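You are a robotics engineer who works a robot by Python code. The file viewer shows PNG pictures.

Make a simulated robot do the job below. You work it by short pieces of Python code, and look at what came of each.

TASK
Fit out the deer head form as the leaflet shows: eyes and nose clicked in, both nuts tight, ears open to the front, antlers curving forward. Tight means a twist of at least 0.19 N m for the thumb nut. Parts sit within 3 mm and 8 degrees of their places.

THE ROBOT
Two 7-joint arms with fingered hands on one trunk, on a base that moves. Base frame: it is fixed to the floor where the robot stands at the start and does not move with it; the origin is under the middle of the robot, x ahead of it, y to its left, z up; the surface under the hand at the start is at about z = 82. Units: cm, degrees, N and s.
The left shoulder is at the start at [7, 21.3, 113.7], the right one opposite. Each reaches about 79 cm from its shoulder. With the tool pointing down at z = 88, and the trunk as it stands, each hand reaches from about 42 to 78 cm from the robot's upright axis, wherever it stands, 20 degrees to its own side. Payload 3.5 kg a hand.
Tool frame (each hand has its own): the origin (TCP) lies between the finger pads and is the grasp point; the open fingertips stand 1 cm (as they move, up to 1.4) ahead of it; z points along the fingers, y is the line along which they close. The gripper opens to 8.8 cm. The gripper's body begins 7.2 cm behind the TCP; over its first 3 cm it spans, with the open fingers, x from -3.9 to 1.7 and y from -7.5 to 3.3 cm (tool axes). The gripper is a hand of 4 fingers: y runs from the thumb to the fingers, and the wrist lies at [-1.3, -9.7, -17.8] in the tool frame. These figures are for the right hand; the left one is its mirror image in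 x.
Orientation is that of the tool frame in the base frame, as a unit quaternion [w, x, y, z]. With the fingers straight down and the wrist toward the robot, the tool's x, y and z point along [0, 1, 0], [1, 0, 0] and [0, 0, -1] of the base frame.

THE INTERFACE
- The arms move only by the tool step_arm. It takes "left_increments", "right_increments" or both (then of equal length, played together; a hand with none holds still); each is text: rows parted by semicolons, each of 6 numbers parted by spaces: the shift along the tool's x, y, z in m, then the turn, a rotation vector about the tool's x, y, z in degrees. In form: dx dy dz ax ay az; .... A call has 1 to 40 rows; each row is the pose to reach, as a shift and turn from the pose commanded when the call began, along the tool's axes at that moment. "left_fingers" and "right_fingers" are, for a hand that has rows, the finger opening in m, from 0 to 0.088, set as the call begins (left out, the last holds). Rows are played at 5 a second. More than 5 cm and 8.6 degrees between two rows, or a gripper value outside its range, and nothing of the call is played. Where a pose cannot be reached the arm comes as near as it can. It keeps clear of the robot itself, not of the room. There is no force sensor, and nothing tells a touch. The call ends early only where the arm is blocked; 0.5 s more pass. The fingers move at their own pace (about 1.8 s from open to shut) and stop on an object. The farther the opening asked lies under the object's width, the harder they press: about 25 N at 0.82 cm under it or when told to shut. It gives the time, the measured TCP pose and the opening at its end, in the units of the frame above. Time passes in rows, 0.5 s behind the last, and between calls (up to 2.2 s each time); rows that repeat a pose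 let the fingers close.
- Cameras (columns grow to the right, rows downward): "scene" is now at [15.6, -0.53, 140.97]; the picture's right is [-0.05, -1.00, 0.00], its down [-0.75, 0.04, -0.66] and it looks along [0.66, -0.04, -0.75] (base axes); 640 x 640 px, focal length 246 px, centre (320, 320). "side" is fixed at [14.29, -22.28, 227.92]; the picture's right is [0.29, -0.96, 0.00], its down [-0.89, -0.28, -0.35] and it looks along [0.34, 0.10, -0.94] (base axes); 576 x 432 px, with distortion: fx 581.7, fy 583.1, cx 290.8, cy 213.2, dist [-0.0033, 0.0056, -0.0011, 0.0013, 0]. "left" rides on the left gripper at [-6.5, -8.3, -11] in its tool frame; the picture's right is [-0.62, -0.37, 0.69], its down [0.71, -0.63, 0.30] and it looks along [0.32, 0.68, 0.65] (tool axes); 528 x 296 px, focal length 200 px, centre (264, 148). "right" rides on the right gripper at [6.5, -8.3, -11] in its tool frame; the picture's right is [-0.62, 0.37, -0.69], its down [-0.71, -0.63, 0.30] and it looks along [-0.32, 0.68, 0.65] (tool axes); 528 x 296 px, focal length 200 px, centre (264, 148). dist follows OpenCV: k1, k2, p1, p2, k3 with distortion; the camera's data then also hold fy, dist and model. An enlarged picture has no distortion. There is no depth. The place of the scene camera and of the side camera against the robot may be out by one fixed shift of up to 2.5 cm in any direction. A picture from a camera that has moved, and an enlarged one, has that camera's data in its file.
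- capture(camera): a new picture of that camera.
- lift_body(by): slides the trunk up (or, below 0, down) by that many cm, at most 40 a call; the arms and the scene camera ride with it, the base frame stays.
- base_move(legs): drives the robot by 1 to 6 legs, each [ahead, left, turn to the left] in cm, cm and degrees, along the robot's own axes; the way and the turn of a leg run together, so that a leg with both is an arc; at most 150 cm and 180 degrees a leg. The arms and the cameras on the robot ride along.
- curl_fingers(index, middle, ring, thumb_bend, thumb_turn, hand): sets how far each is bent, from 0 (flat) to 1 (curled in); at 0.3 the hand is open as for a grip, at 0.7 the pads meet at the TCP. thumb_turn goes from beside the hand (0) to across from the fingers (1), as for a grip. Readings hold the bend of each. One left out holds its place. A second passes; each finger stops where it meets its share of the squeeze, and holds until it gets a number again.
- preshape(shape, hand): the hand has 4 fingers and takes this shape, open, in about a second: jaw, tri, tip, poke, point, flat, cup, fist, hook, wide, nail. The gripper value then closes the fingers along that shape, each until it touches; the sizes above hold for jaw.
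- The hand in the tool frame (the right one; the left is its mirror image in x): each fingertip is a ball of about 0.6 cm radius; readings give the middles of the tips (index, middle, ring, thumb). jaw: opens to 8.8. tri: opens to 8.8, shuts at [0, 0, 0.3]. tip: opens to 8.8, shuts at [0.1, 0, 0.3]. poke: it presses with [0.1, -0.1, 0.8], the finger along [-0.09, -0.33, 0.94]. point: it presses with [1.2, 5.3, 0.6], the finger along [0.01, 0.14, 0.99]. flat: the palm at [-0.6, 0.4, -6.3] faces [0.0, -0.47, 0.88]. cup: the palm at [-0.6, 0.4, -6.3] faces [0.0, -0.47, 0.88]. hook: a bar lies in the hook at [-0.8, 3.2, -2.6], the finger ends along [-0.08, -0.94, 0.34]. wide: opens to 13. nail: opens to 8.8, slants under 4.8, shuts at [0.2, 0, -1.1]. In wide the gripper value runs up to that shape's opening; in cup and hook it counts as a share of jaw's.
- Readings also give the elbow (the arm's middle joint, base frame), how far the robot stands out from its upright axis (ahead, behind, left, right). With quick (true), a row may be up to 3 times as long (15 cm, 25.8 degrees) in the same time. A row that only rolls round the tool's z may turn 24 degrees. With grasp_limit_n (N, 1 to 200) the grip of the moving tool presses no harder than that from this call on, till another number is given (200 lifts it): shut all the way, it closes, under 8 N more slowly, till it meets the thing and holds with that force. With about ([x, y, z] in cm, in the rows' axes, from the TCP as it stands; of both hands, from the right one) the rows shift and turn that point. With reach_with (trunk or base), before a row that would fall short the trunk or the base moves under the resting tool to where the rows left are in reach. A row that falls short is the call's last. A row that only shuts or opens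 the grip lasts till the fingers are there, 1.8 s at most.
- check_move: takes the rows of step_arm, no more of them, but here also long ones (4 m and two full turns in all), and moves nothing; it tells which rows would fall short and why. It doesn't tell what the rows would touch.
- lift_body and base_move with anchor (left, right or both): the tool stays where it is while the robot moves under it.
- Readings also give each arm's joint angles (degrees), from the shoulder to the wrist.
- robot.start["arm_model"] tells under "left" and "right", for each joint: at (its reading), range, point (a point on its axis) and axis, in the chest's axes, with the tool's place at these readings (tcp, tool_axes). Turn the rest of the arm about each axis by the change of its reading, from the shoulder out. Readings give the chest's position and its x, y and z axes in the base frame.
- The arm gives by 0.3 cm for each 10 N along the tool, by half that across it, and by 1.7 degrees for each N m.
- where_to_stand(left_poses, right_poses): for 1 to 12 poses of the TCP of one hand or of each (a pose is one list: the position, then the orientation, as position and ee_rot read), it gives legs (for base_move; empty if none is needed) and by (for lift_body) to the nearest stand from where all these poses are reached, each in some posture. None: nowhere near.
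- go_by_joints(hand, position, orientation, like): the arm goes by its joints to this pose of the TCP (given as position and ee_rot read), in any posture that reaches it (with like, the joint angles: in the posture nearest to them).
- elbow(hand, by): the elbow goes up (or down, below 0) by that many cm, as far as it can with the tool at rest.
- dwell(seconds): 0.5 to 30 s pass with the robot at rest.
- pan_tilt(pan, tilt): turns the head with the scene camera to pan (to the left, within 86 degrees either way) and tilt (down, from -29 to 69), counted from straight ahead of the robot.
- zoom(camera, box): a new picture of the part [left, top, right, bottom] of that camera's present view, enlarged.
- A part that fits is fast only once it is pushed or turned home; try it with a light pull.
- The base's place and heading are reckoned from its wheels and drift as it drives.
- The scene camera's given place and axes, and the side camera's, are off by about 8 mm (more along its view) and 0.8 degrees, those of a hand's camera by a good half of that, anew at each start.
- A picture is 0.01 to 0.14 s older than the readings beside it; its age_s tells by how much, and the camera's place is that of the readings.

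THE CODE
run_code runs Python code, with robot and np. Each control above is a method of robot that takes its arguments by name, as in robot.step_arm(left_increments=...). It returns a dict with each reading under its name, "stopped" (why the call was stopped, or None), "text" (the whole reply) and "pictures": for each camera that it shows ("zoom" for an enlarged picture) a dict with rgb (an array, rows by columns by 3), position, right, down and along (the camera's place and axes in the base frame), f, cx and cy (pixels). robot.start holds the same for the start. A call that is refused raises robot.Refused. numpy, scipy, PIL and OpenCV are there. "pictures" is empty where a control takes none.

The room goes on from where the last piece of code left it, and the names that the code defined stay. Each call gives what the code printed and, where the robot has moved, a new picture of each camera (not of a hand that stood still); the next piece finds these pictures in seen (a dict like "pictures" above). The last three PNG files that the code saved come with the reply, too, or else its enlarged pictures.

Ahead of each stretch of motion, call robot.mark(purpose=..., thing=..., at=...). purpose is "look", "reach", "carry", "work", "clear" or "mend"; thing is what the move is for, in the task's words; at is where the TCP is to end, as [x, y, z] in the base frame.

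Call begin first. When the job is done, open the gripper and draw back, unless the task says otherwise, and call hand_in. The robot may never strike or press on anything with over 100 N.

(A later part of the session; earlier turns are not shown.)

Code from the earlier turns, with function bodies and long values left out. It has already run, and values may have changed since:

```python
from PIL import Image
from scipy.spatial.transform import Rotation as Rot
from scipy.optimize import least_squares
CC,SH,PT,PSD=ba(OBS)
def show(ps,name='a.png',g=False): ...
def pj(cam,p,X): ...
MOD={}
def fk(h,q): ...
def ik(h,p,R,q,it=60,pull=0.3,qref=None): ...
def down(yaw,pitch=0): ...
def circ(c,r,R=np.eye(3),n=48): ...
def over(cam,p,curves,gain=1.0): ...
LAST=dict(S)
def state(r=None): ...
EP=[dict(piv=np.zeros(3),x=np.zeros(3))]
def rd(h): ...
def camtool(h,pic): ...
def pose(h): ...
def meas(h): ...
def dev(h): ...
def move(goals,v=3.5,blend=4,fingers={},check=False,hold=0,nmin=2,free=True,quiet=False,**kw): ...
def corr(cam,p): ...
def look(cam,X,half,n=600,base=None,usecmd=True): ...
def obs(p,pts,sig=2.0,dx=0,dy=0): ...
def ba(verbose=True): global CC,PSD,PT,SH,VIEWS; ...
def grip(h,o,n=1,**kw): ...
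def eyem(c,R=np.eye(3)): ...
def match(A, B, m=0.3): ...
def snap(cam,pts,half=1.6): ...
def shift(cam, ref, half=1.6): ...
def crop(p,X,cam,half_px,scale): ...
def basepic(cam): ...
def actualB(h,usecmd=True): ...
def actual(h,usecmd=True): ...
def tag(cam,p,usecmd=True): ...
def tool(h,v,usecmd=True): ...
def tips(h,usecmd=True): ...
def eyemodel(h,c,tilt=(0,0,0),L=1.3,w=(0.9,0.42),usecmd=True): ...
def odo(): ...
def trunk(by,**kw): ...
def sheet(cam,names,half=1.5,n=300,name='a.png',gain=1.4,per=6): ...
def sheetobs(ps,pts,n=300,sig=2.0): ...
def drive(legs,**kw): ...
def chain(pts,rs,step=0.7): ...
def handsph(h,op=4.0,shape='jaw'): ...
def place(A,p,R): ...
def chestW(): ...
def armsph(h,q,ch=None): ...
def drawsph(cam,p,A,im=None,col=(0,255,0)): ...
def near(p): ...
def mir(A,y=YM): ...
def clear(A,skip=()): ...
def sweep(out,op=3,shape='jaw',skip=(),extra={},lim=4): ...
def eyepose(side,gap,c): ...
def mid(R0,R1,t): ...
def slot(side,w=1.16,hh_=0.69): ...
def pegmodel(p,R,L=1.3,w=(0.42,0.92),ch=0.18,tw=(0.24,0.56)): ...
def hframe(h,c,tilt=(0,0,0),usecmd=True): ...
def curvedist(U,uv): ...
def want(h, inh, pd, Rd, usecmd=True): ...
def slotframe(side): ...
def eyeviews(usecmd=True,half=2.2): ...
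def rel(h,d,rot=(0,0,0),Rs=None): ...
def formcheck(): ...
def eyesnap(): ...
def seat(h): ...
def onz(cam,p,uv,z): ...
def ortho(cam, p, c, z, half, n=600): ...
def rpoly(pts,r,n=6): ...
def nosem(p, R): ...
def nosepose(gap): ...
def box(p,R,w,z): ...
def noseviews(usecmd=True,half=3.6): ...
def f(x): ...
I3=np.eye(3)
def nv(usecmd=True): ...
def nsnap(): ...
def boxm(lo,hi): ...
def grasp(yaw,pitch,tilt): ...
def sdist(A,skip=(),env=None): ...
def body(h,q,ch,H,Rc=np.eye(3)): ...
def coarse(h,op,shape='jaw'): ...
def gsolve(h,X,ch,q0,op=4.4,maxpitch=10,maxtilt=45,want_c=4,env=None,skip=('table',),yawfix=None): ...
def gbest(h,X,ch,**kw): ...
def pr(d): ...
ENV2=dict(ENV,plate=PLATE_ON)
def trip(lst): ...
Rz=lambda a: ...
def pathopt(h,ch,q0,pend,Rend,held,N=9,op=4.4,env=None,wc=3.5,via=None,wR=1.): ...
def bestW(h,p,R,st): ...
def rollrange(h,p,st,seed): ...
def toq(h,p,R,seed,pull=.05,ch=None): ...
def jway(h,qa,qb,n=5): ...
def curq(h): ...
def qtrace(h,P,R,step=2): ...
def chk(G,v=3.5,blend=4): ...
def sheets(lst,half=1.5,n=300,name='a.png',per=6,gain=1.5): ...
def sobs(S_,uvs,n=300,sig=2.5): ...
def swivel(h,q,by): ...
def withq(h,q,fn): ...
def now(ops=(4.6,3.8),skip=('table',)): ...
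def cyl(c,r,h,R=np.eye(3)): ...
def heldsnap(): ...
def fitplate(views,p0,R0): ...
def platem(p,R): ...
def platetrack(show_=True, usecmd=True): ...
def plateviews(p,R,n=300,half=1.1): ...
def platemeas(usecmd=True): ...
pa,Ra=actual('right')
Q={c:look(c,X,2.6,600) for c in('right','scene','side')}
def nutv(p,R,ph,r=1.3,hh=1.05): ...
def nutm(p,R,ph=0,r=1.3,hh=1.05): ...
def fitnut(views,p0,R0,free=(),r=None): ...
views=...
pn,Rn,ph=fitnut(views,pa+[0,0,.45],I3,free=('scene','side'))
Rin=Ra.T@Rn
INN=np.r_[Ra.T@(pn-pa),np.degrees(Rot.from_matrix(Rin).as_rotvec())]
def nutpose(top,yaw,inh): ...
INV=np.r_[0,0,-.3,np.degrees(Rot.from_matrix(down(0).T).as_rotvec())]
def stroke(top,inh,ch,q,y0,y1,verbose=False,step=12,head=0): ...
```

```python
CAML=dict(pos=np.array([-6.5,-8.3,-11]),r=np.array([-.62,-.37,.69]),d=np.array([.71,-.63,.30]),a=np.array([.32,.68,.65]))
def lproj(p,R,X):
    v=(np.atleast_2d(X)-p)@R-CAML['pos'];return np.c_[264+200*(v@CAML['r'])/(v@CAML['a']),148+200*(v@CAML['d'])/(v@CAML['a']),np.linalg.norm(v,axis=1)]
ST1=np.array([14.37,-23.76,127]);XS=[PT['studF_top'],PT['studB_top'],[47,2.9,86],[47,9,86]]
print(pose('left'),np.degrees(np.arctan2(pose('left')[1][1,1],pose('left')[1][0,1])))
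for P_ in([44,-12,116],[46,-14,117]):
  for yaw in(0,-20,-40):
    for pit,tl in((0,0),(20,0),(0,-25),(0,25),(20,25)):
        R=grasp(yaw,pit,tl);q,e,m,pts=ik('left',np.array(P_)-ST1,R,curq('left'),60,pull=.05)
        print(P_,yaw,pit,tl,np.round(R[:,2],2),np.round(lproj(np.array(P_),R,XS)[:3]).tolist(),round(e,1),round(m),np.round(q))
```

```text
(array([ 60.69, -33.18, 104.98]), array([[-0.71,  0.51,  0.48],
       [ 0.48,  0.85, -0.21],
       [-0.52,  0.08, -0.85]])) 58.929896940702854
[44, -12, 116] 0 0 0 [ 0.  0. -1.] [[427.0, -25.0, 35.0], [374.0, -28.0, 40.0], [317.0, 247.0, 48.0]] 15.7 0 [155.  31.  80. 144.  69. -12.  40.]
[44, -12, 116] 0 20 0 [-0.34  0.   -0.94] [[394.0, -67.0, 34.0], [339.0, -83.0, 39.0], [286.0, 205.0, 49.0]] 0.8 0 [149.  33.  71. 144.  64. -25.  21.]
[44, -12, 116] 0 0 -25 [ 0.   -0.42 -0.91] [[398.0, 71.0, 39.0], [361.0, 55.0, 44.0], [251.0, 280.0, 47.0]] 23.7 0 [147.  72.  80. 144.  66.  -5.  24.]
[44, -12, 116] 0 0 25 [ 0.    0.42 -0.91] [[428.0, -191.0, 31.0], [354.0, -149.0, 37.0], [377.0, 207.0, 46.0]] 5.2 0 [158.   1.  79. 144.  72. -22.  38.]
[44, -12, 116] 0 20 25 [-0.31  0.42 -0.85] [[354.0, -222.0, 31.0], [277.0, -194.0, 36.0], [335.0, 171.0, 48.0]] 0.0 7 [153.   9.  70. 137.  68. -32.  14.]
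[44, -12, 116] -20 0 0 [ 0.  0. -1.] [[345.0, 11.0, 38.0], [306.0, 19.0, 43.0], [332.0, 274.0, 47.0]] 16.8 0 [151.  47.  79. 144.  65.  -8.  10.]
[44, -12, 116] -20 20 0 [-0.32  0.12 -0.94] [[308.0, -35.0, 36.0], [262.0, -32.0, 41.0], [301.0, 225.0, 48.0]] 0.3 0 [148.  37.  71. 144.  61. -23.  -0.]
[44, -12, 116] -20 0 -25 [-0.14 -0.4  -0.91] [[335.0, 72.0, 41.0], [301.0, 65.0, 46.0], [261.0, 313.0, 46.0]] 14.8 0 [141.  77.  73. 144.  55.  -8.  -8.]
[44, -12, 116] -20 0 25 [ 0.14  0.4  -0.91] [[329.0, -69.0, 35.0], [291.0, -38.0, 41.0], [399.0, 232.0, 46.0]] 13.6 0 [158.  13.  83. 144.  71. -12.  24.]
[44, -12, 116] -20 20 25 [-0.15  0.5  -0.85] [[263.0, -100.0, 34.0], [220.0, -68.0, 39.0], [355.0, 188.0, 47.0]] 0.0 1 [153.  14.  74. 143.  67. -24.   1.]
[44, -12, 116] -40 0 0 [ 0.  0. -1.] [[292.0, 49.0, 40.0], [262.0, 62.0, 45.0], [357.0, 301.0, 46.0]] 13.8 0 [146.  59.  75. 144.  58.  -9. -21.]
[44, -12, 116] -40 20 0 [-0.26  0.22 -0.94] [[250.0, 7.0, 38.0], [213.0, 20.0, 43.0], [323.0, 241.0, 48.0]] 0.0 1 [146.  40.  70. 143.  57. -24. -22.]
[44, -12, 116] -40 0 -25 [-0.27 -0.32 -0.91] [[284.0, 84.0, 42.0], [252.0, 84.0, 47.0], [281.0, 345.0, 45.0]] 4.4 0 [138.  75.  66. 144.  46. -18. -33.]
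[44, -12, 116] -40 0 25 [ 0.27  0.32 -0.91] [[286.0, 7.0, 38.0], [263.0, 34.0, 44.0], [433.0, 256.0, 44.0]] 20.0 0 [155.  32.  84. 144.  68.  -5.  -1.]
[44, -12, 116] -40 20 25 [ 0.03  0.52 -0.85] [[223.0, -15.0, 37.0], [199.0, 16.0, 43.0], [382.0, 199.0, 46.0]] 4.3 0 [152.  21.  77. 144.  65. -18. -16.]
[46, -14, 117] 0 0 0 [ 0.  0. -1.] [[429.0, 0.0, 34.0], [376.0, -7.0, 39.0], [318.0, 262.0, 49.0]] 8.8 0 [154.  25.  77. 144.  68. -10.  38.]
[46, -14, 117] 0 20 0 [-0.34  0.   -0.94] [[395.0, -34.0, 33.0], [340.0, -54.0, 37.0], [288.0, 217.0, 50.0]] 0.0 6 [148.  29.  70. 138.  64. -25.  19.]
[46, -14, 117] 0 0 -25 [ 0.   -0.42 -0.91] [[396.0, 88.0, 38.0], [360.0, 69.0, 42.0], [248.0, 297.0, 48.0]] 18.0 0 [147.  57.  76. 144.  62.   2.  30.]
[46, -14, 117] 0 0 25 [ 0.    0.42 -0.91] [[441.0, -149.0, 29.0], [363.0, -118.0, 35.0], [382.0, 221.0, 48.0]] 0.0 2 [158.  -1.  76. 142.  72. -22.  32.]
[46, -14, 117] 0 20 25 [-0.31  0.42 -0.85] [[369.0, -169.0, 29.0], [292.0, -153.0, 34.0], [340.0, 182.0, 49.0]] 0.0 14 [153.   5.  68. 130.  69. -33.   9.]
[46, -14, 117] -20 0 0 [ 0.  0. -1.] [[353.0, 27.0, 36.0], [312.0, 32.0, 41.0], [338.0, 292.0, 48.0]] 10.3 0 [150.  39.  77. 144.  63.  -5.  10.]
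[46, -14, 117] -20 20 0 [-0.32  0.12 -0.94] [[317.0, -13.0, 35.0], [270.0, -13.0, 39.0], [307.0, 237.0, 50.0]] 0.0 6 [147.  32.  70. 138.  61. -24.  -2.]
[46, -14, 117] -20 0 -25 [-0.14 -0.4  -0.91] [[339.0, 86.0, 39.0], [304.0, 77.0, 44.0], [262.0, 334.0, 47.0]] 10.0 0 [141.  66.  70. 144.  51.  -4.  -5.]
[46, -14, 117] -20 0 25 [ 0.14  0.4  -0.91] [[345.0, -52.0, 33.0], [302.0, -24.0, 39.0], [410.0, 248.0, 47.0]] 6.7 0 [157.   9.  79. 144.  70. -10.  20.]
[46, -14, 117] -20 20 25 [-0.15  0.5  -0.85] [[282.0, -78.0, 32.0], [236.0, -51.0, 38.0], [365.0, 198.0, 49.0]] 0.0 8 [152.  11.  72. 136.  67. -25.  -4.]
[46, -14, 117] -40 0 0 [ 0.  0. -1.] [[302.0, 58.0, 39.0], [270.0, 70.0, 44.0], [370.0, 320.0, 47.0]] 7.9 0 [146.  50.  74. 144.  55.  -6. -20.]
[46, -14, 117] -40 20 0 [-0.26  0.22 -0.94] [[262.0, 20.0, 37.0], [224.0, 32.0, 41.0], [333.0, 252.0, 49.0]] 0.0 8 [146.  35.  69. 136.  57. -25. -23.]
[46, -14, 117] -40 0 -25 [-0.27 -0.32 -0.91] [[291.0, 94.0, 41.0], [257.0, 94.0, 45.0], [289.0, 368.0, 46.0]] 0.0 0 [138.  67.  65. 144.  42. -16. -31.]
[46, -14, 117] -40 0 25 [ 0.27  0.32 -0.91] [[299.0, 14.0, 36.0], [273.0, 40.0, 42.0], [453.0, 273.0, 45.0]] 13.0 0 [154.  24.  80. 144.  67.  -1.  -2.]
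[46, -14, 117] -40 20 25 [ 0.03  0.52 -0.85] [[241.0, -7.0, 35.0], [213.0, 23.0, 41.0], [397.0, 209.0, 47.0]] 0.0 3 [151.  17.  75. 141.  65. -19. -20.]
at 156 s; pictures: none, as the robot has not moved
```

```python
for P_ in([54,-12,116],[55,-10,118]):
  for yaw in(0,-20,-40):
    for pit,tl in((0,0),(-15,0),(0,-25),(-15,-20)):
        R=grasp(yaw,pit,tl);q,e,m,pts=ik('left',np.array(P_)-ST1,R,curq('left'),60,pull=.05)
        A=np.vstack([place(handsph('left',4),np.array(P_),R),armsph('left',q,(ST1,I3))])
        print(P_,yaw,pit,tl,np.round(R[:,2],2),np.round(lproj(np.array(P_),R,XS)[:3]).tolist(),round(e,1),round(m),np.round(q),round(sdist(A,(),ENV2).min(),1))
```

```text
[54, -12, 116] 0 0 0 [ 0.  0. -1.] [[544.0, -20.0, 30.0], [444.0, -24.0, 34.0], [349.0, 303.0, 46.0]] 0.0 5 [148.  28.  61. 139.  63.   2.  17.] 6.4
[54, -12, 116] 0 -15 0 [ 0.26  0.   -0.97] [[596.0, -14.0, 30.0], [476.0, -3.0, 34.0], [376.0, 371.0, 44.0]] 6.6 0 [152.  18.  58. 144.  67.  19.  36.] 6.5
[54, -12, 116] 0 0 -25 [ 0.   -0.42 -0.91] [[466.0, 101.0, 35.0], [409.0, 76.0, 38.0], [272.0, 347.0, 46.0]] 0.0 0 [141.  55.  60. 144.  53.  10.   7.] 5.7
[54, -12, 116] 0 -15 -20 [ 0.24 -0.34 -0.91] [[509.0, 97.0, 33.0], [435.0, 82.0, 37.0], [307.0, 416.0, 44.0]] 10.4 0 [143.  50.  59. 144.  57.  30.  14.] 6.3
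[54, -12, 116] -20 0 0 [ 0.  0. -1.] [[422.0, -3.0, 33.0], [357.0, 9.0, 37.0], [385.0, 329.0, 45.0]] 0.0 5 [145.  40.  61. 139.  56.   3. -12.] 6.3
[54, -12, 116] -20 -15 0 [ 0.24 -0.09 -0.97] [[453.0, 18.0, 33.0], [385.0, 36.0, 37.0], [426.0, 421.0, 43.0]] 6.9 0 [144.  45.  60. 144.  57.  24.  -7.] 6.2
[54, -12, 116] -20 0 -25 [-0.14 -0.4  -0.91] [[393.0, 84.0, 37.0], [345.0, 74.0, 40.0], [304.0, 378.0, 45.0]] 0.0 8 [138.  62.  58. 136.  43.  -4. -22.] 5.8
[54, -12, 116] -20 -15 -20 [ 0.11 -0.4  -0.91] [[418.0, 92.0, 36.0], [365.0, 91.0, 40.0], [351.0, 472.0, 42.0]] 2.1 0 [135.  69.  60. 144.  40.  15. -30.] 6.3
[54, -12, 116] -40 0 0 [ 0.  0. -1.] [[347.0, 25.0, 36.0], [301.0, 45.0, 39.0], [434.0, 345.0, 44.0]] 0.0 8 [143.  49.  58. 136.  47.  -4. -40.] 6.6
[54, -12, 116] -40 -15 0 [ 0.2  -0.17 -0.97] [[375.0, 51.0, 36.0], [330.0, 71.0, 40.0], [501.0, 466.0, 41.0]] 0.8 0 [140.  62.  57. 144.  41.  12. -48.] 6.0
[54, -12, 116] -40 0 -25 [-0.27 -0.32 -0.91] [[335.0, 82.0, 39.0], [293.0, 83.0, 41.0], [347.0, 395.0, 44.0]] 0.0 18 [137.  59.  53. 126.  34. -21. -43.] 6.2
[54, -12, 116] -40 -15 -20 [-0.03 -0.42 -0.91] [[355.0, 100.0, 39.0], [314.0, 106.0, 42.0], [416.0, 515.0, 41.0]] 0.0 9 [126.  72.  65. 135.  33.  -7. -54.] 6.0
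[55, -10, 118] 0 0 0 [ 0.  0. -1.] [[582.0, -23.0, 33.0], [472.0, -26.0, 36.0], [366.0, 302.0, 47.0]] 0.0 7 [150.  33.  60. 137.  65.  -2.   9.] 7.5
[55, -10, 118] 0 -15 0 [ 0.26  0.   -0.97] [[654.0, -20.0, 32.0], [511.0, -7.0, 36.0], [400.0, 376.0, 45.0]] 4.9 0 [153.  28.  58. 144.  67.  17.  25.] 7.8
[55, -10, 118] 0 0 -25 [ 0.   -0.42 -0.91] [[483.0, 109.0, 37.0], [424.0, 82.0, 40.0], [289.0, 347.0, 47.0]] 0.0 3 [143.  60.  62. 141.  55.   4.   2.] 6.7
[55, -10, 118] 0 -15 -20 [ 0.24 -0.34 -0.91] [[537.0, 103.0, 36.0], [456.0, 87.0, 39.0], [329.0, 421.0, 45.0]] 7.2 0 [144.  58.  61. 144.  58.  23.   5.] 7.4
[55, -10, 118] -20 0 0 [ 0.  0. -1.] [[445.0, -8.0, 35.0], [375.0, 5.0, 39.0], [402.0, 321.0, 46.0]] 0.0 8 [147.  45.  61. 136.  58.  -2. -18.] 7.3
[55, -10, 118] -20 -15 0 [ 0.24 -0.09 -0.97] [[480.0, 13.0, 35.0], [405.0, 32.0, 39.0], [452.0, 416.0, 43.0]] 4.0 0 [146.  52.  62. 144.  57.  18. -16.] 7.8
[55, -10, 118] -20 0 -25 [-0.14 -0.4  -0.91] [[406.0, 87.0, 39.0], [357.0, 77.0, 42.0], [321.0, 370.0, 46.0]] 0.0 12 [140.  64.  60. 132.  46. -10. -26.] 6.4
[55, -10, 118] -20 -15 -20 [ 0.11 -0.4  -0.91] [[435.0, 94.0, 39.0], [380.0, 93.0, 42.0], [375.0, 464.0, 44.0]] 0.0 2 [136.  73.  64. 142.  43.   8. -33.] 7.2
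[55, -10, 118] -40 0 0 [ 0.  0. -1.] [[361.0, 20.0, 38.0], [314.0, 40.0, 41.0], [446.0, 329.0, 45.0]] 0.0 12 [145.  53.  59. 132.  50.  -9. -45.] 7.3
[55, -10, 118] -40 -15 0 [ 0.2  -0.17 -0.97] [[391.0, 47.0, 38.0], [344.0, 68.0, 42.0], [523.0, 446.0, 42.0]] 0.0 3 [142.  66.  60. 141.  44.   5. -51.] 7.8
[55, -10, 118] -40 0 -25 [-0.27 -0.32 -0.91] [[345.0, 84.0, 41.0], [304.0, 85.0, 43.0], [359.0, 378.0, 46.0]] 0.0 22 [140.  61.  53. 122.  37. -27. -46.] 6.5
[55, -10, 118] -40 -15 -20 [-0.03 -0.42 -0.91] [[367.0, 101.0, 41.0], [325.0, 107.0, 44.0], [433.0, 489.0, 43.0]] 0.0 13 [128.  74.  67. 131.  37. -13. -55.] 7.3
at 156 s; pictures: none, as the robot has not moved
```

```python
bx,by,bh=LAST['robot x, y, heading'];cW,RcW=chestW();print(cW,np.degrees(Rot.from_matrix(RcW).as_rotvec()))
def pre(p,R,st=ST1,head=0):
    cW,RcW=chestW();Rn_=Rz(head);return cW+RcW@Rn_.T@(np.array(p,float)-st),RcW@Rn_.T@R
LP=pre([55,-12,117],grasp(-25,0,-15))
pl,Rl=pose('left');pr_,Rr=pose('right')
topF=PT['studF_top']+[0,0,5.5]
RP=pre(*nutpose(topF,179,INN))
Rmid=pre(*nutpose(topF,100,INN))[1]
G={'left':[(pl+[0,0,5.5],Rl),(pl+[-5,0,9.5],mid(Rl,LP[1],.25)),LP],'right':[((pr_+RP[0])/2+[2,0,0],Rmid),RP]}
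out=chk(G);sweep(out,op=3.8);qtrace('left',*out['left']);qtrace('right',*out['right'])
```

```text
[  2.95 -45.78 127.  ] [0.   0.   0.18]
21 rows: every row is in reach
left joint margin 11 last q [140.  55.  60. 133.  47.  -6. -26.] err 0.0 {'form': (1.5, 0), 'ftop': (2.1, 0)}
right joint margin 15 last q [ 129.   -8.    2.   80.  -51.  -86. -121.] err 0.0 {}
arm-arm 15.2
1 [ 61. -33. 106.] [120.   3.  44. 102.  68.  23.  74.] 0.0 [ 36. -25. 140.]
3 [ 60. -33. 110.] [127.   4.  44. 105.  67.  18.  72.] 0.0 [ 34. -24. 143.]
5 [ 58. -33. 112.] [133.   9.  44. 113.  62.  19.  65.] 0.0 [ 32. -22. 146.]
7 [ 56. -33. 114.] [139.  16.  44. 121.  58.  21.  54.] 0.0 [ 30. -18. 148.]
9 [ 54. -33. 115.] [142.  23.  45. 126.  53.  22.  41.] 0.0 [ 28. -15. 148.]
11 [ 52. -33. 115.] [143.  30.  46. 129.  49.  21.  27.] 0.0 [ 27. -11. 147.]
13 [ 50. -33. 116.] [143.  38.  48. 132.  47.  17.  13.] 0.0 [ 26.  -8. 146.]
15 [ 48. -34. 116.] [143.  44.  51. 133.  45.  12.  -0.] 0.0 [ 25.  -5. 144.]
17 [ 46. -34. 116.] [143.  49.  54. 133.  45.   6. -11.] 0.0 [ 24.  -4. 143.]
19 [ 45. -34. 117.] [142.  53.  57. 133.  46.  -2. -21.] 0.0 [ 23.  -2. 142.]
21 [ 44. -34. 117.] [140.  55.  60. 133.  47.  -6. -26.] 0.0 [ 23.  -2. 141.]
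1 [ 58. -63. 120.] [149.  28.  22.  98.  11. -27. -34.] 0.0 [ 26. -80. 149.]
3 [ 57. -62. 119.] [146.  30.  22.  95.   6. -34. -46.] 0.0 [ 26. -81. 147.]
5 [ 56. -62. 118.] [142.  30.  23.  91.   0. -44. -58.] 0.0 [ 28. -81. 146.]
7 [ 55. -61. 117.] [137.  28.  23.  86.  -5. -54. -68.] 0.0 [ 30. -80. 145.]
9 [ 54. -61. 116.] [133.  25.  23.  80. -10. -63. -78.] 0.0 [ 31. -79. 144.]
11 [ 53. -60. 115.] [130.  22.  22.  76. -15. -72. -86.] 0.0 [ 33. -77. 143.]
13 [ 51. -60. 114.] [127.  18.  21.  74. -21. -80. -94.] 0.0 [ 34. -75. 142.]
15 [ 50. -60. 113.] [ 127.   13.   18.   74.  -28.  -85. -102.] 0.0 [ 35. -73. 142.]
17 [ 48. -59. 112.] [ 127.    6.   13.   75.  -35.  -88. -109.] 0.0 [ 35. -69. 142.]
19 [ 46. -59. 111.] [ 128.   -2.    6.   78.  -45.  -88. -117.] 0.0 [ 35. -65. 143.]
21 [ 45. -58. 110.] [ 129.   -8.    2.   80.  -51.  -86. -121.] 0.0 [ 34. -63. 143.]
at 156 s; pictures: scene, side
```

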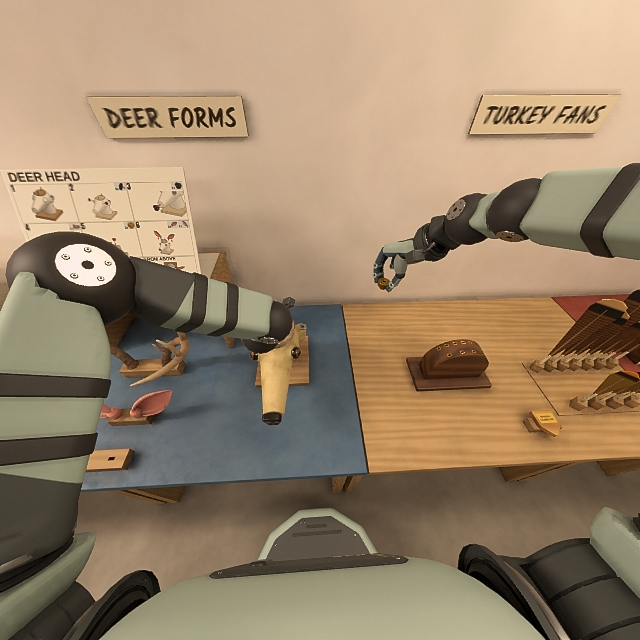

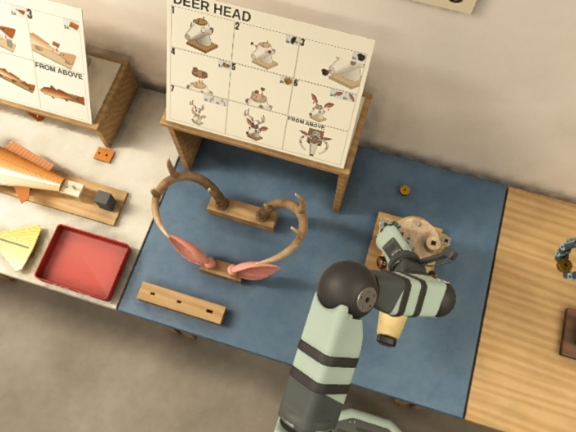

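```python
q=np.array([129.,-8,2,80,-51,-86,-121]);top=PT['studF_top']+[0,0,1.7]
p,R=nutpose(top,179,INN);q=ik('right',p-ST1,R,q,30,pull=.05)[0]
print(stroke(top,INN,ST1,q,179,-170,True,24)[0])
robot.mark(purpose="clear",thing="plate",at=[43.7,-33.9,117])
r=grip('left',4.0,n=1)
print(tips('left'))
```

```text
155 [ 125.   -1.    3.   82.  -45.  -76. -109.] 22 dq 14 [ 47. -44. 142.]
131 [128.   7.   5.  89. -39. -64. -97.] 30 dq 11 [ 46. -48. 143.]
107 [133.  13.   4.  99. -34. -49. -87.] 36 dq 15 [ 44. -51. 145.]
83 [138.  17.   3. 110. -28. -32. -75.] 32 dq 18 [ 42. -54. 146.]
59 [144.  19.   2. 122. -21. -12. -61.] 22 dq 20 [ 40. -55. 148.]
35 [147.  17.   4. 131. -13.   8. -41.] 13 dq 21 [ 39. -53. 149.]
11 [150.   7.  10. 137.  -0.  23.  -7.] 7 dq 34 [ 38. -48. 151.]
-13 [152.  -8.  20. 138.  19.  22.  37.] 6 dq 44 [ 37. -40. 151.]
-37 [151. -15.  29. 134.  35.   6.  69.] 8 dq 32 [ 37. -36. 150.]
-61 [147. -17.  35. 124.  46. -14.  88.] 6 dq 20 [ 38. -35. 149.]
-85 [141. -18.  36. 113.  55. -32.  99.] 5 dq 18 [ 40. -34. 147.]
-109 [134. -18.  34. 100.  62. -48. 108.] 5 dq 16 [ 42. -34. 144.]
-133 [128. -18.  30.  87.  68. -63. 116.] 5 dq 15 [ 44. -35. 142.]
-157 [123. -15.  27.  77.  71. -75. 126.] 8 dq 12 [ 46. -36. 140.]
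-181 [118.  -7.  31.  71.  77. -79. 140.] 7 dq 14 [ 48. -40. 139.]
-181
left open 4.19 tips [[-0.72, 2.55, 0.25], [0.83, 2.52, 0.26], [2.1, -0.56, -4.72], [-0.08, -2.81, 0.3]] dev [-0.23  0.26 -0.09] [ 0.03 -0.33 -0.02] None
[[ 62.77 -31.3  105.56]
 [ 61.66 -30.59 104.73]
 [ 56.75 -31.55 108.03]
 [ 59.58 -35.58 104.74]]
at 157 s; pictures: scene, left, side
```

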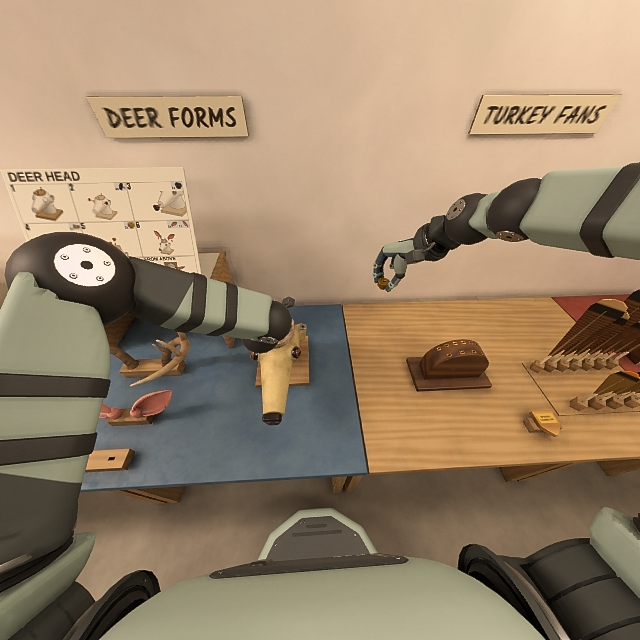

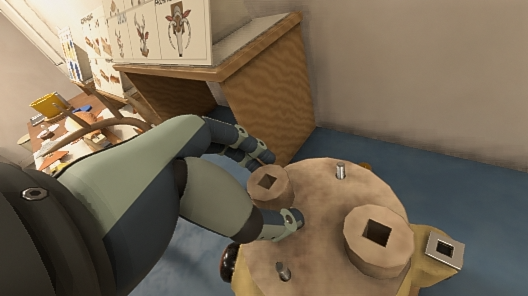

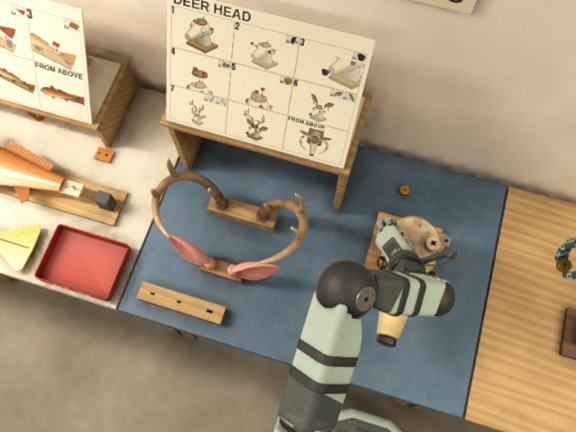

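```python
r=move(G)
state()
if not r['stopped']:
    robot.mark(purpose="carry",thing="thumb nut",at=[56.7,-36.6,107])
    cW,RcW=chestW();d=RcW.T@(ST1-cW);hd=np.degrees(Rot.from_matrix(RcW).as_rotvec()[2])
    r=drive([[float(d[0]),float(d[1]),0.]])
    state()
    SS=sheets([(c,k) for c in('scene','side','left','right') for k in('earL','earR','studF_top','studB_top','nut2','arackFR')],1.5)
```

```text
left 21 rows; at [ 43.55 -33.9  117.  ] dev(tool) [ 0.23 -0.06 -0.09] [-0.13 -0.11  0.12] open 4.05
right 21 rows; at [ 45.4  -58.43 110.26] dev(tool) [-0.1   0.08 -0.07] [-0.31 -0.04  0.31] open 1.9
left [ 43.56 -33.85 117.01] z [-0.108, -0.235, -0.966] y [0.908, -0.42, 0.001] open 4.05 q [147.9, 51.8, 50.4, 133.7, 40.4, -6.0, -25.3] elb [21.14, -1.96, 143.2]
right [ 45.38 -58.4  110.27] z [-0.02, -0.119, -0.993] y [-1.0, 0.016, 0.018] open 1.9 q [130.0, -8.6, 0.7, 81.2, -52.1, -85.3, -120.4] elb [33.66, -62.13, 143.66]
t 162.8 stopped None base [2.4, -45.72, 0.3] chest [2.74, -45.09, 126.96]
base [13.86, -24.12, 0.6]
left [ 54.88 -12.43 117.01] z [-0.109, -0.235, -0.966] y [0.907, -0.421, 0.001] open 4.05 q [147.9, 51.8, 50.4, 133.8, 40.4, -6.0, -25.2] elb [32.53, 19.15, 142.97]
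right [ 56.67 -36.99 110.27] z [-0.02, -0.119, -0.993] y [-1.0, 0.017, 0.018] open 1.86 q [130.1, -8.7, 0.7, 81.3, -52.1, -85.2, -120.4] elb [44.84, -40.38, 143.65]
t 165.2 stopped None base [13.86, -24.12, 0.6] chest [14.08, -23.73, 126.96]
Traceback (most recent call last):
  File "code108", line 8, in <module>
    SS=sheets([(c,k) for c in('scene','side','left','right') for k in('earL','earR','studF_top','studB_top','nut2','arackFR')],1.5)
  File "code77", line 7, in sheets
    p=look(cam,PT[k],half,n);out[(cam,k)]=p;im=over(cam,p,[PT[k]],gain);cv2.putText(im,cam+' '+k,(3,14),0,.5,(255,255,255),1);ims.append(im)
  File "code18", line 65, in look
    z=tag(cam,zat(cam,X,half*1.05,tag(cam,BASE[key],usecmd)),usecmd)
              ~~~^^^^^^^^^^^^^^^^^^^^^^^^^^^^^^^^^^^^^^^^^^^
  File "code10", line 14, in zat
    return robot.zoom(camera=cam,box=[float(x) for x in box])['pictures']['zoom']
           ~~~~~~~~~~^^^^^^^^^^^^^^^^^^^^^^^^^^^^^^^^^^^^^^^^
Refused: 313.30523377297544 is not a number from 0 to 296
at 165 s; pictures: scene, right, left, side, 785_zoom.png, 786_zoom.png, 787_zoom.png
```

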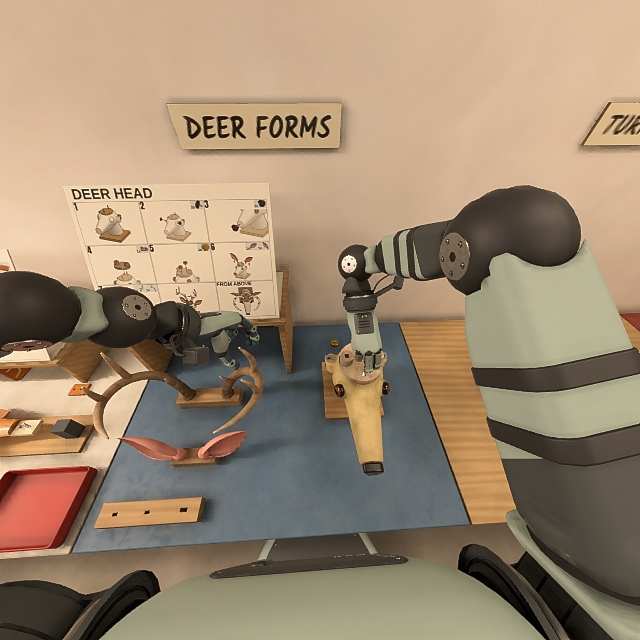

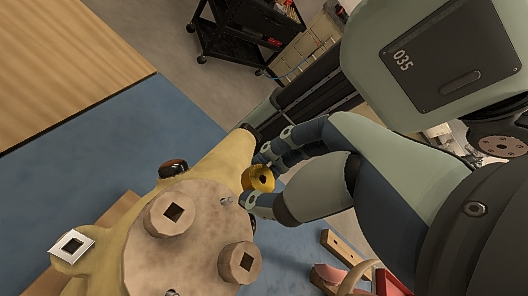

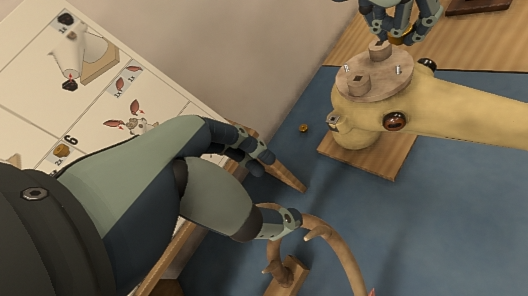

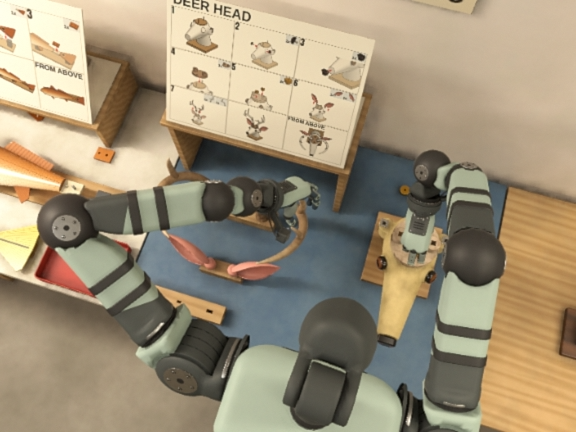

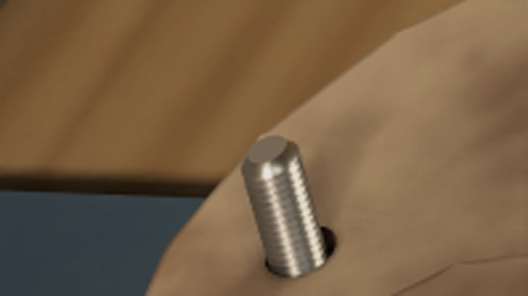

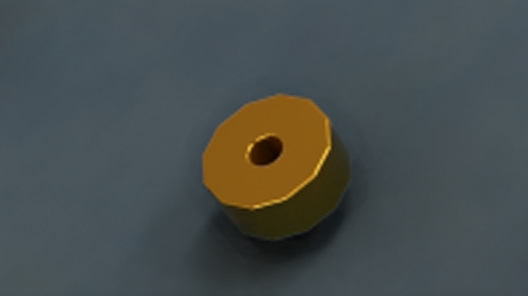

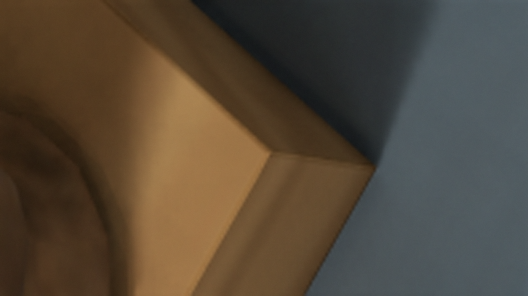

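```python
SS=sheets([('scene',k) for k in('earL','earR','studF_top','nut2','arackFL','hole1')]+[('left',k) for k in('earL','studF_top','studB_top','nut2','arackFR')]+[('scene','rackFR')]+[('right',k) for k in('earR','studF_top','studB_top')]+[('side',k) for k in('earL','studF_top','nut2')],1.5)
```

```text
at 165 s; pictures: a.png
```

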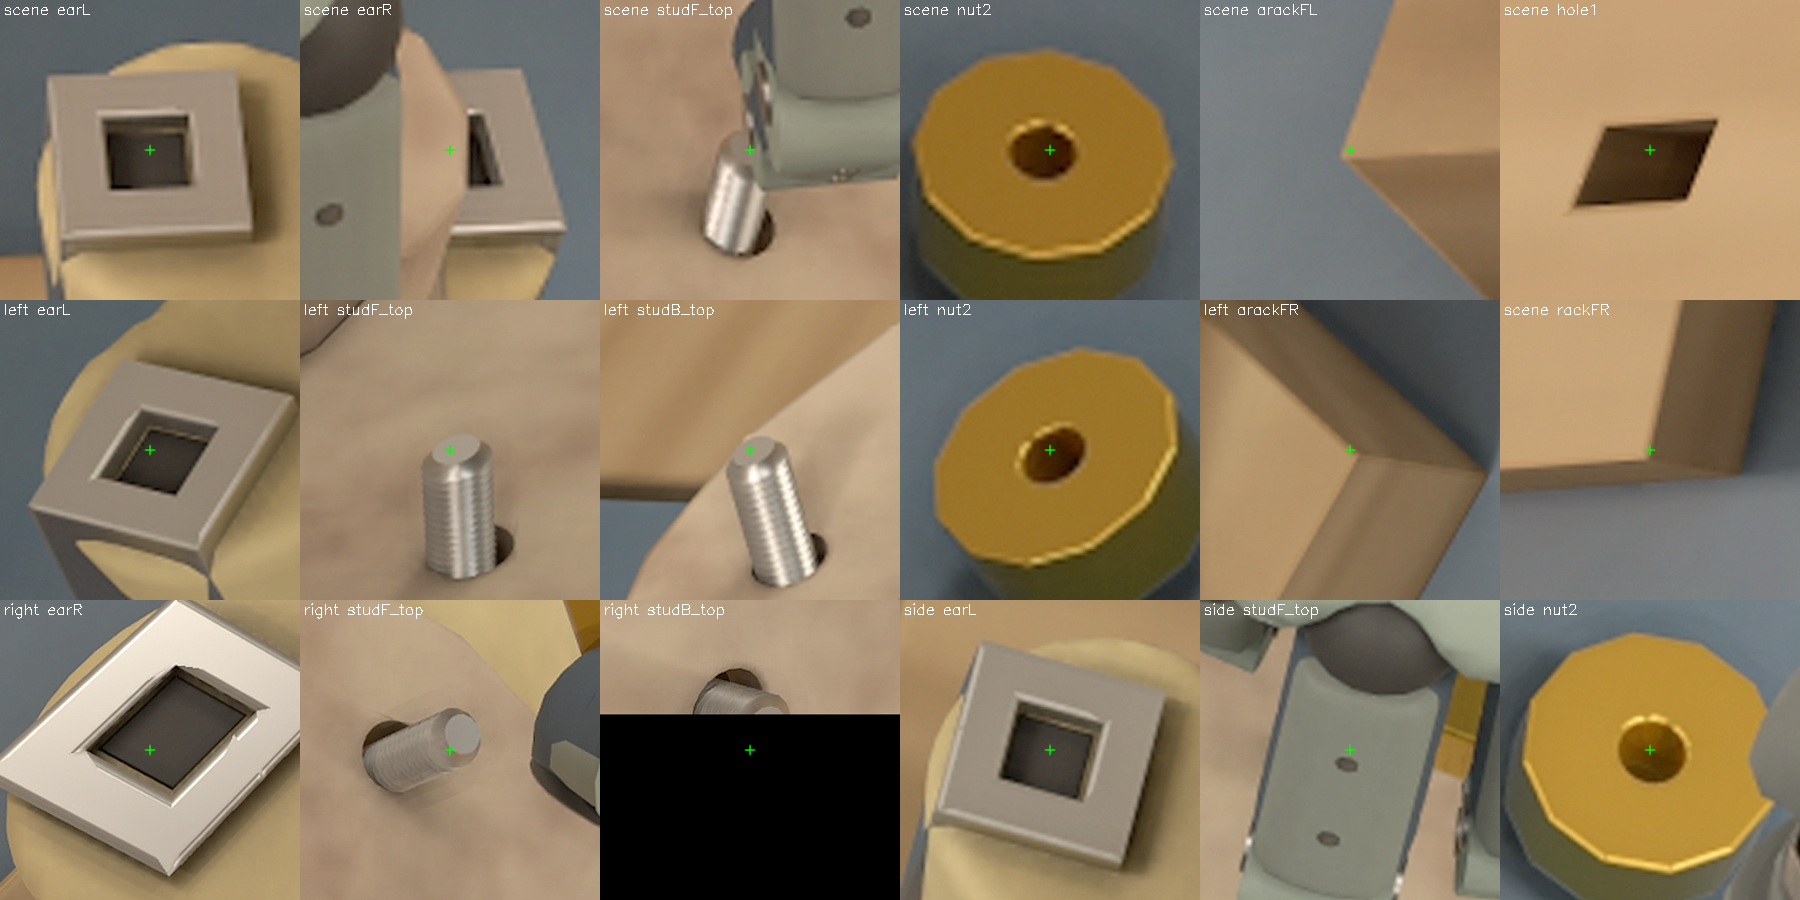

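```python
sobs(SS,[(147,152),None,None,(1043,149),(1341,158),(1643,164),(155,450),(456,449),(756,449),(1051,453),(1359,456),(1650,459),(170,731),(461,733),None,(1052,748),None,(1654,748)])
ba(False)
print(EP[-1]['x'],PT['studF_top'],PT['studB_top'])
def nutviews(inh,stud,cams=('right','left','scene'),half=2.6,dz=None,n=600,usecmd=True,name='a.png'):
    p,R=hframe('right',inh[:3],inh[3:],usecmd);S=PT[stud];X=(p+S)/2 if dz is None else S+[0,0,dz];Q={};ims=[]
    for c in cams:
        try:
            Q[c]=look(c,X,half,n,usecmd=usecmd);ims.append(over(c,Q[c],nutm(p,R,NPH)+[circ(S,.22)],1.7))
        except Exception as e: print(c,e)
    Image.fromarray(np.hstack(ims)).save(name);print('nut top - stud top',p-S,'axis',R[:,2]);return Q,p,R
NPH=ph
Q,p,R=nutviews(INN,'studF_top',half=4.5)
```

```text
rms 0.54 stand [ 0.43 -0.27 -0.2 ] [0.08 0.1  0.09]
  out arackFL ('left', 0) [-3.02 -0.77]
  out baseFL ('left', 8.4) [-4.01 -0.39]
[ 0.43 -0.27 -0.2 ] [ 56.69 -36.59 105.35] [ 64.69 -36.57 105.35]
nut top - stud top [-0.08 -0.46  5.42] axis [0.01 0.   1.  ]
at 165 s; pictures: a.png
```

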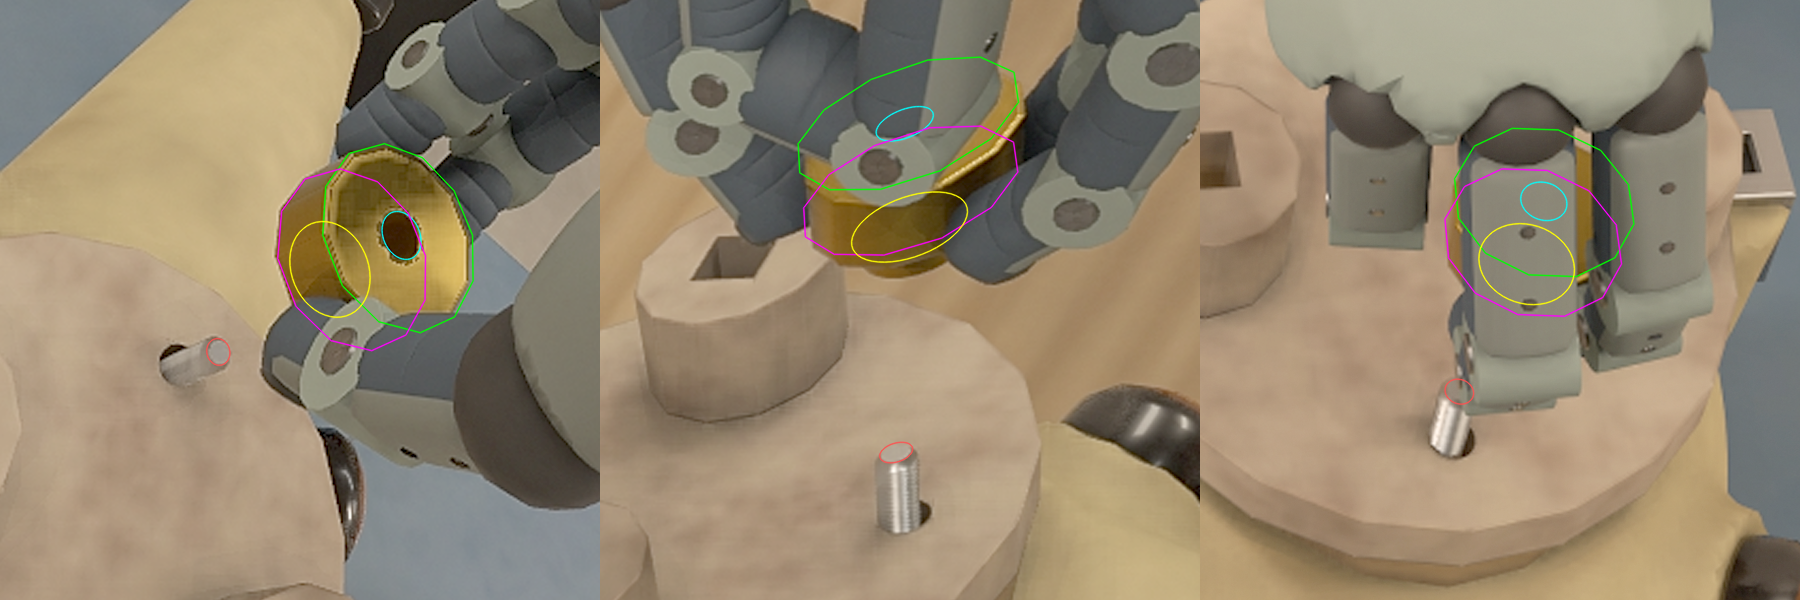

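```python
p,R=hframe('right',INN[:3],INN[3:]);yaw=np.degrees(np.arctan2(R[1,0],R[0,0]))
r=move({'right':[want('right',INN,PT['studF_top']+[0,0,2.35],Rz(yaw))]},v=1.2,free=False)
Q,p,R=nutviews(INN,'studF_top',half=2.6)
Q['side']=look('side',p,2.6,600);show([Q[c] for c in('right','left','side')],'b.png')
```

```text
right 4 rows; at [ 56.84 -36.5  107.2 ] dev(tool) [0.1  0.12 0.19] [-0.03  0.01  0.08] open 1.86
nut top - stud top [-0.01 -0.03  2.28] axis [-0.  0.  1.]
at 166 s; pictures: scene, right, side, a.png, b.png
```

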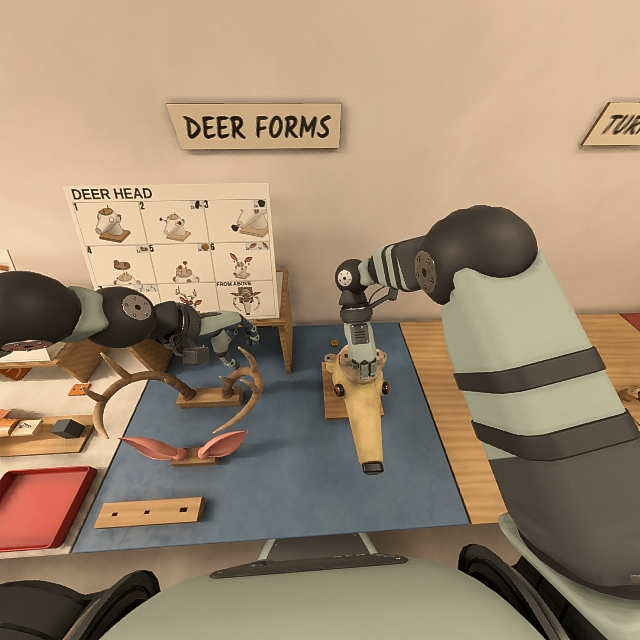

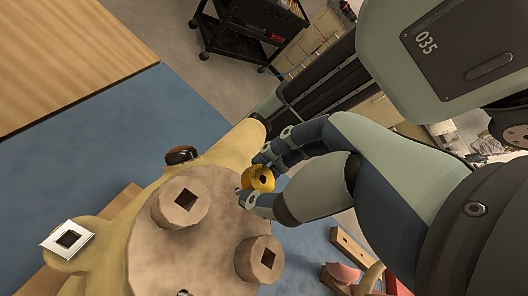

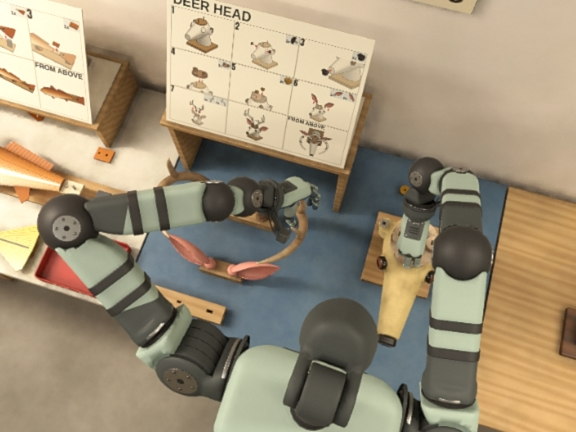

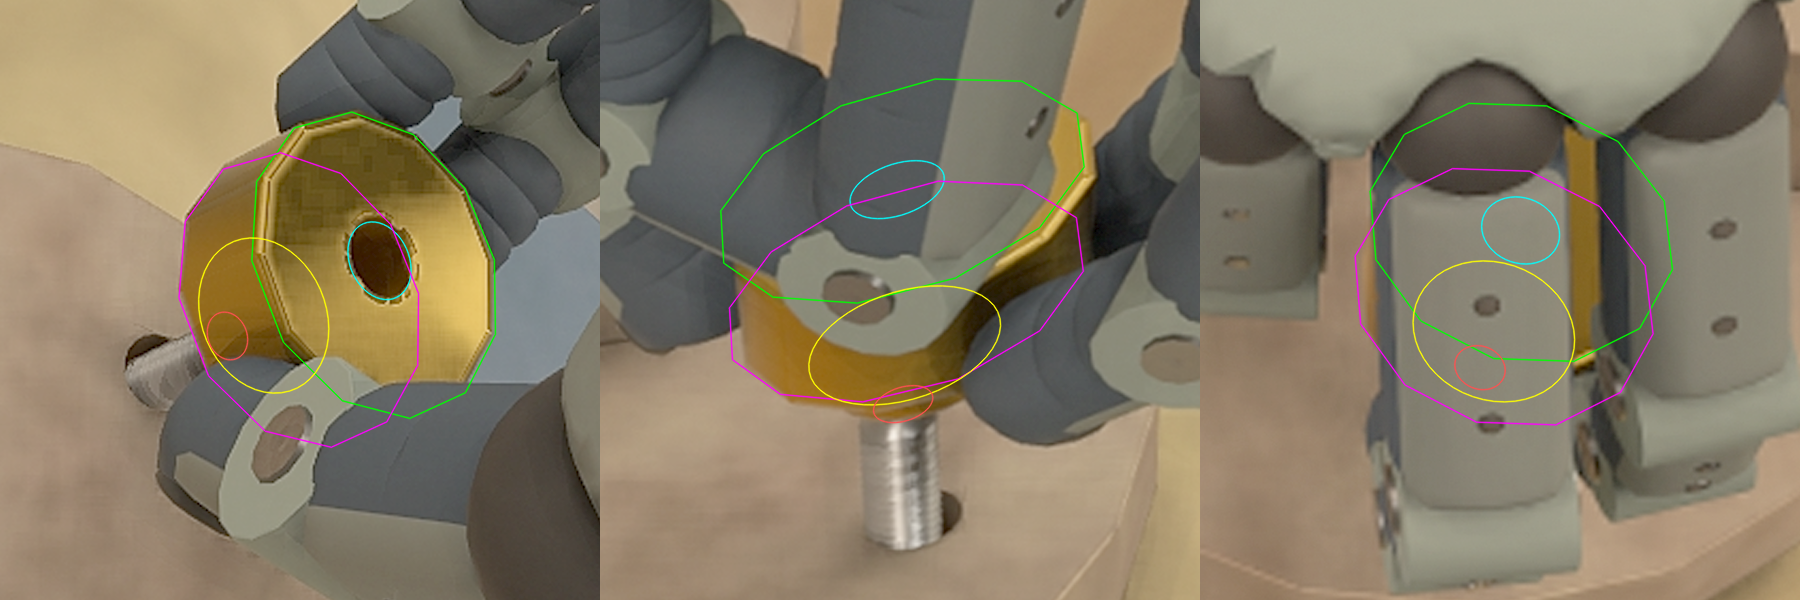

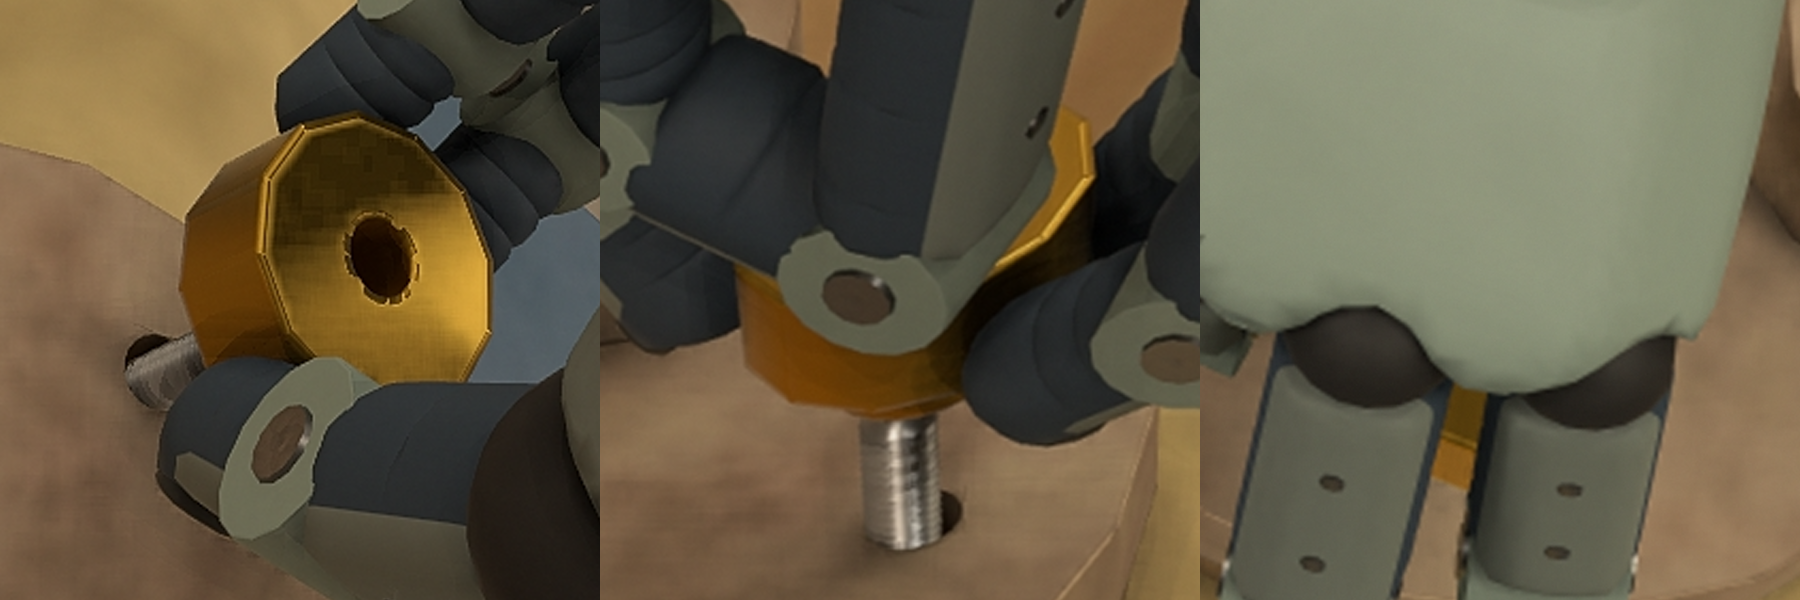

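```python
S=PT['studF_top']
def studc(S,cam,q):
    c=corr(cam,q)['position'];d=(S-c)*[1,1,0];d/=np.linalg.norm(d);n=np.array([-d[1],d[0],0])*.3
    return [np.array([S+n-[0,0,.1],S+n-[0,0,1.47]]),np.array([S-n-[0,0,.1],S-n-[0,0,1.47]]),circ(S-[0,0,1.47],.3)]
Q2={c:look(c,S+[0,0,-.8],1.2,450) for c in('right','left')}
Q3={c:look(c,PT['earR' if c=='right' else 'earL'],1.2,450) for c in('right','left')}
show([over(c,Q2[c],studc(S,c,Q2[c]),2) for c in Q2]+[over(c,Q3[c],[box(PT['earR' if c=='right' else 'earL'],I3,(1.0,1.0),0)],1.5) for c in Q3],'b.png')
views=[(Q['right'],[(354,112),(416,134),(468,190),(494,260),(493,332),(284,342),(254,260),(257,178),(293,124)],[(180,290),(187,217),(224,165)],[(380,257)]),
(Q['left'],[(1089,120),(1094,178),(1052,238)],[(742,365),(790,402),(872,413)],[])]
pn,Rn,ph=fitnut(views,p,R)
print(pn-S,Rn[:,2],ph)
show([over(c,Q[c],nutm(pn,Rn,ph)+studc(S,c,Q[c]),1.7) for c in('right','left')])
```

```text
rms 1.5067768505869583 r,h [1.31 1.03] offs [ 0.    0.46  0.3  -0.18]
[-0.09 -0.    2.21] [0.   0.02 1.  ] 4.4567599524367925
at 166 s; pictures: b.png, a.png
```

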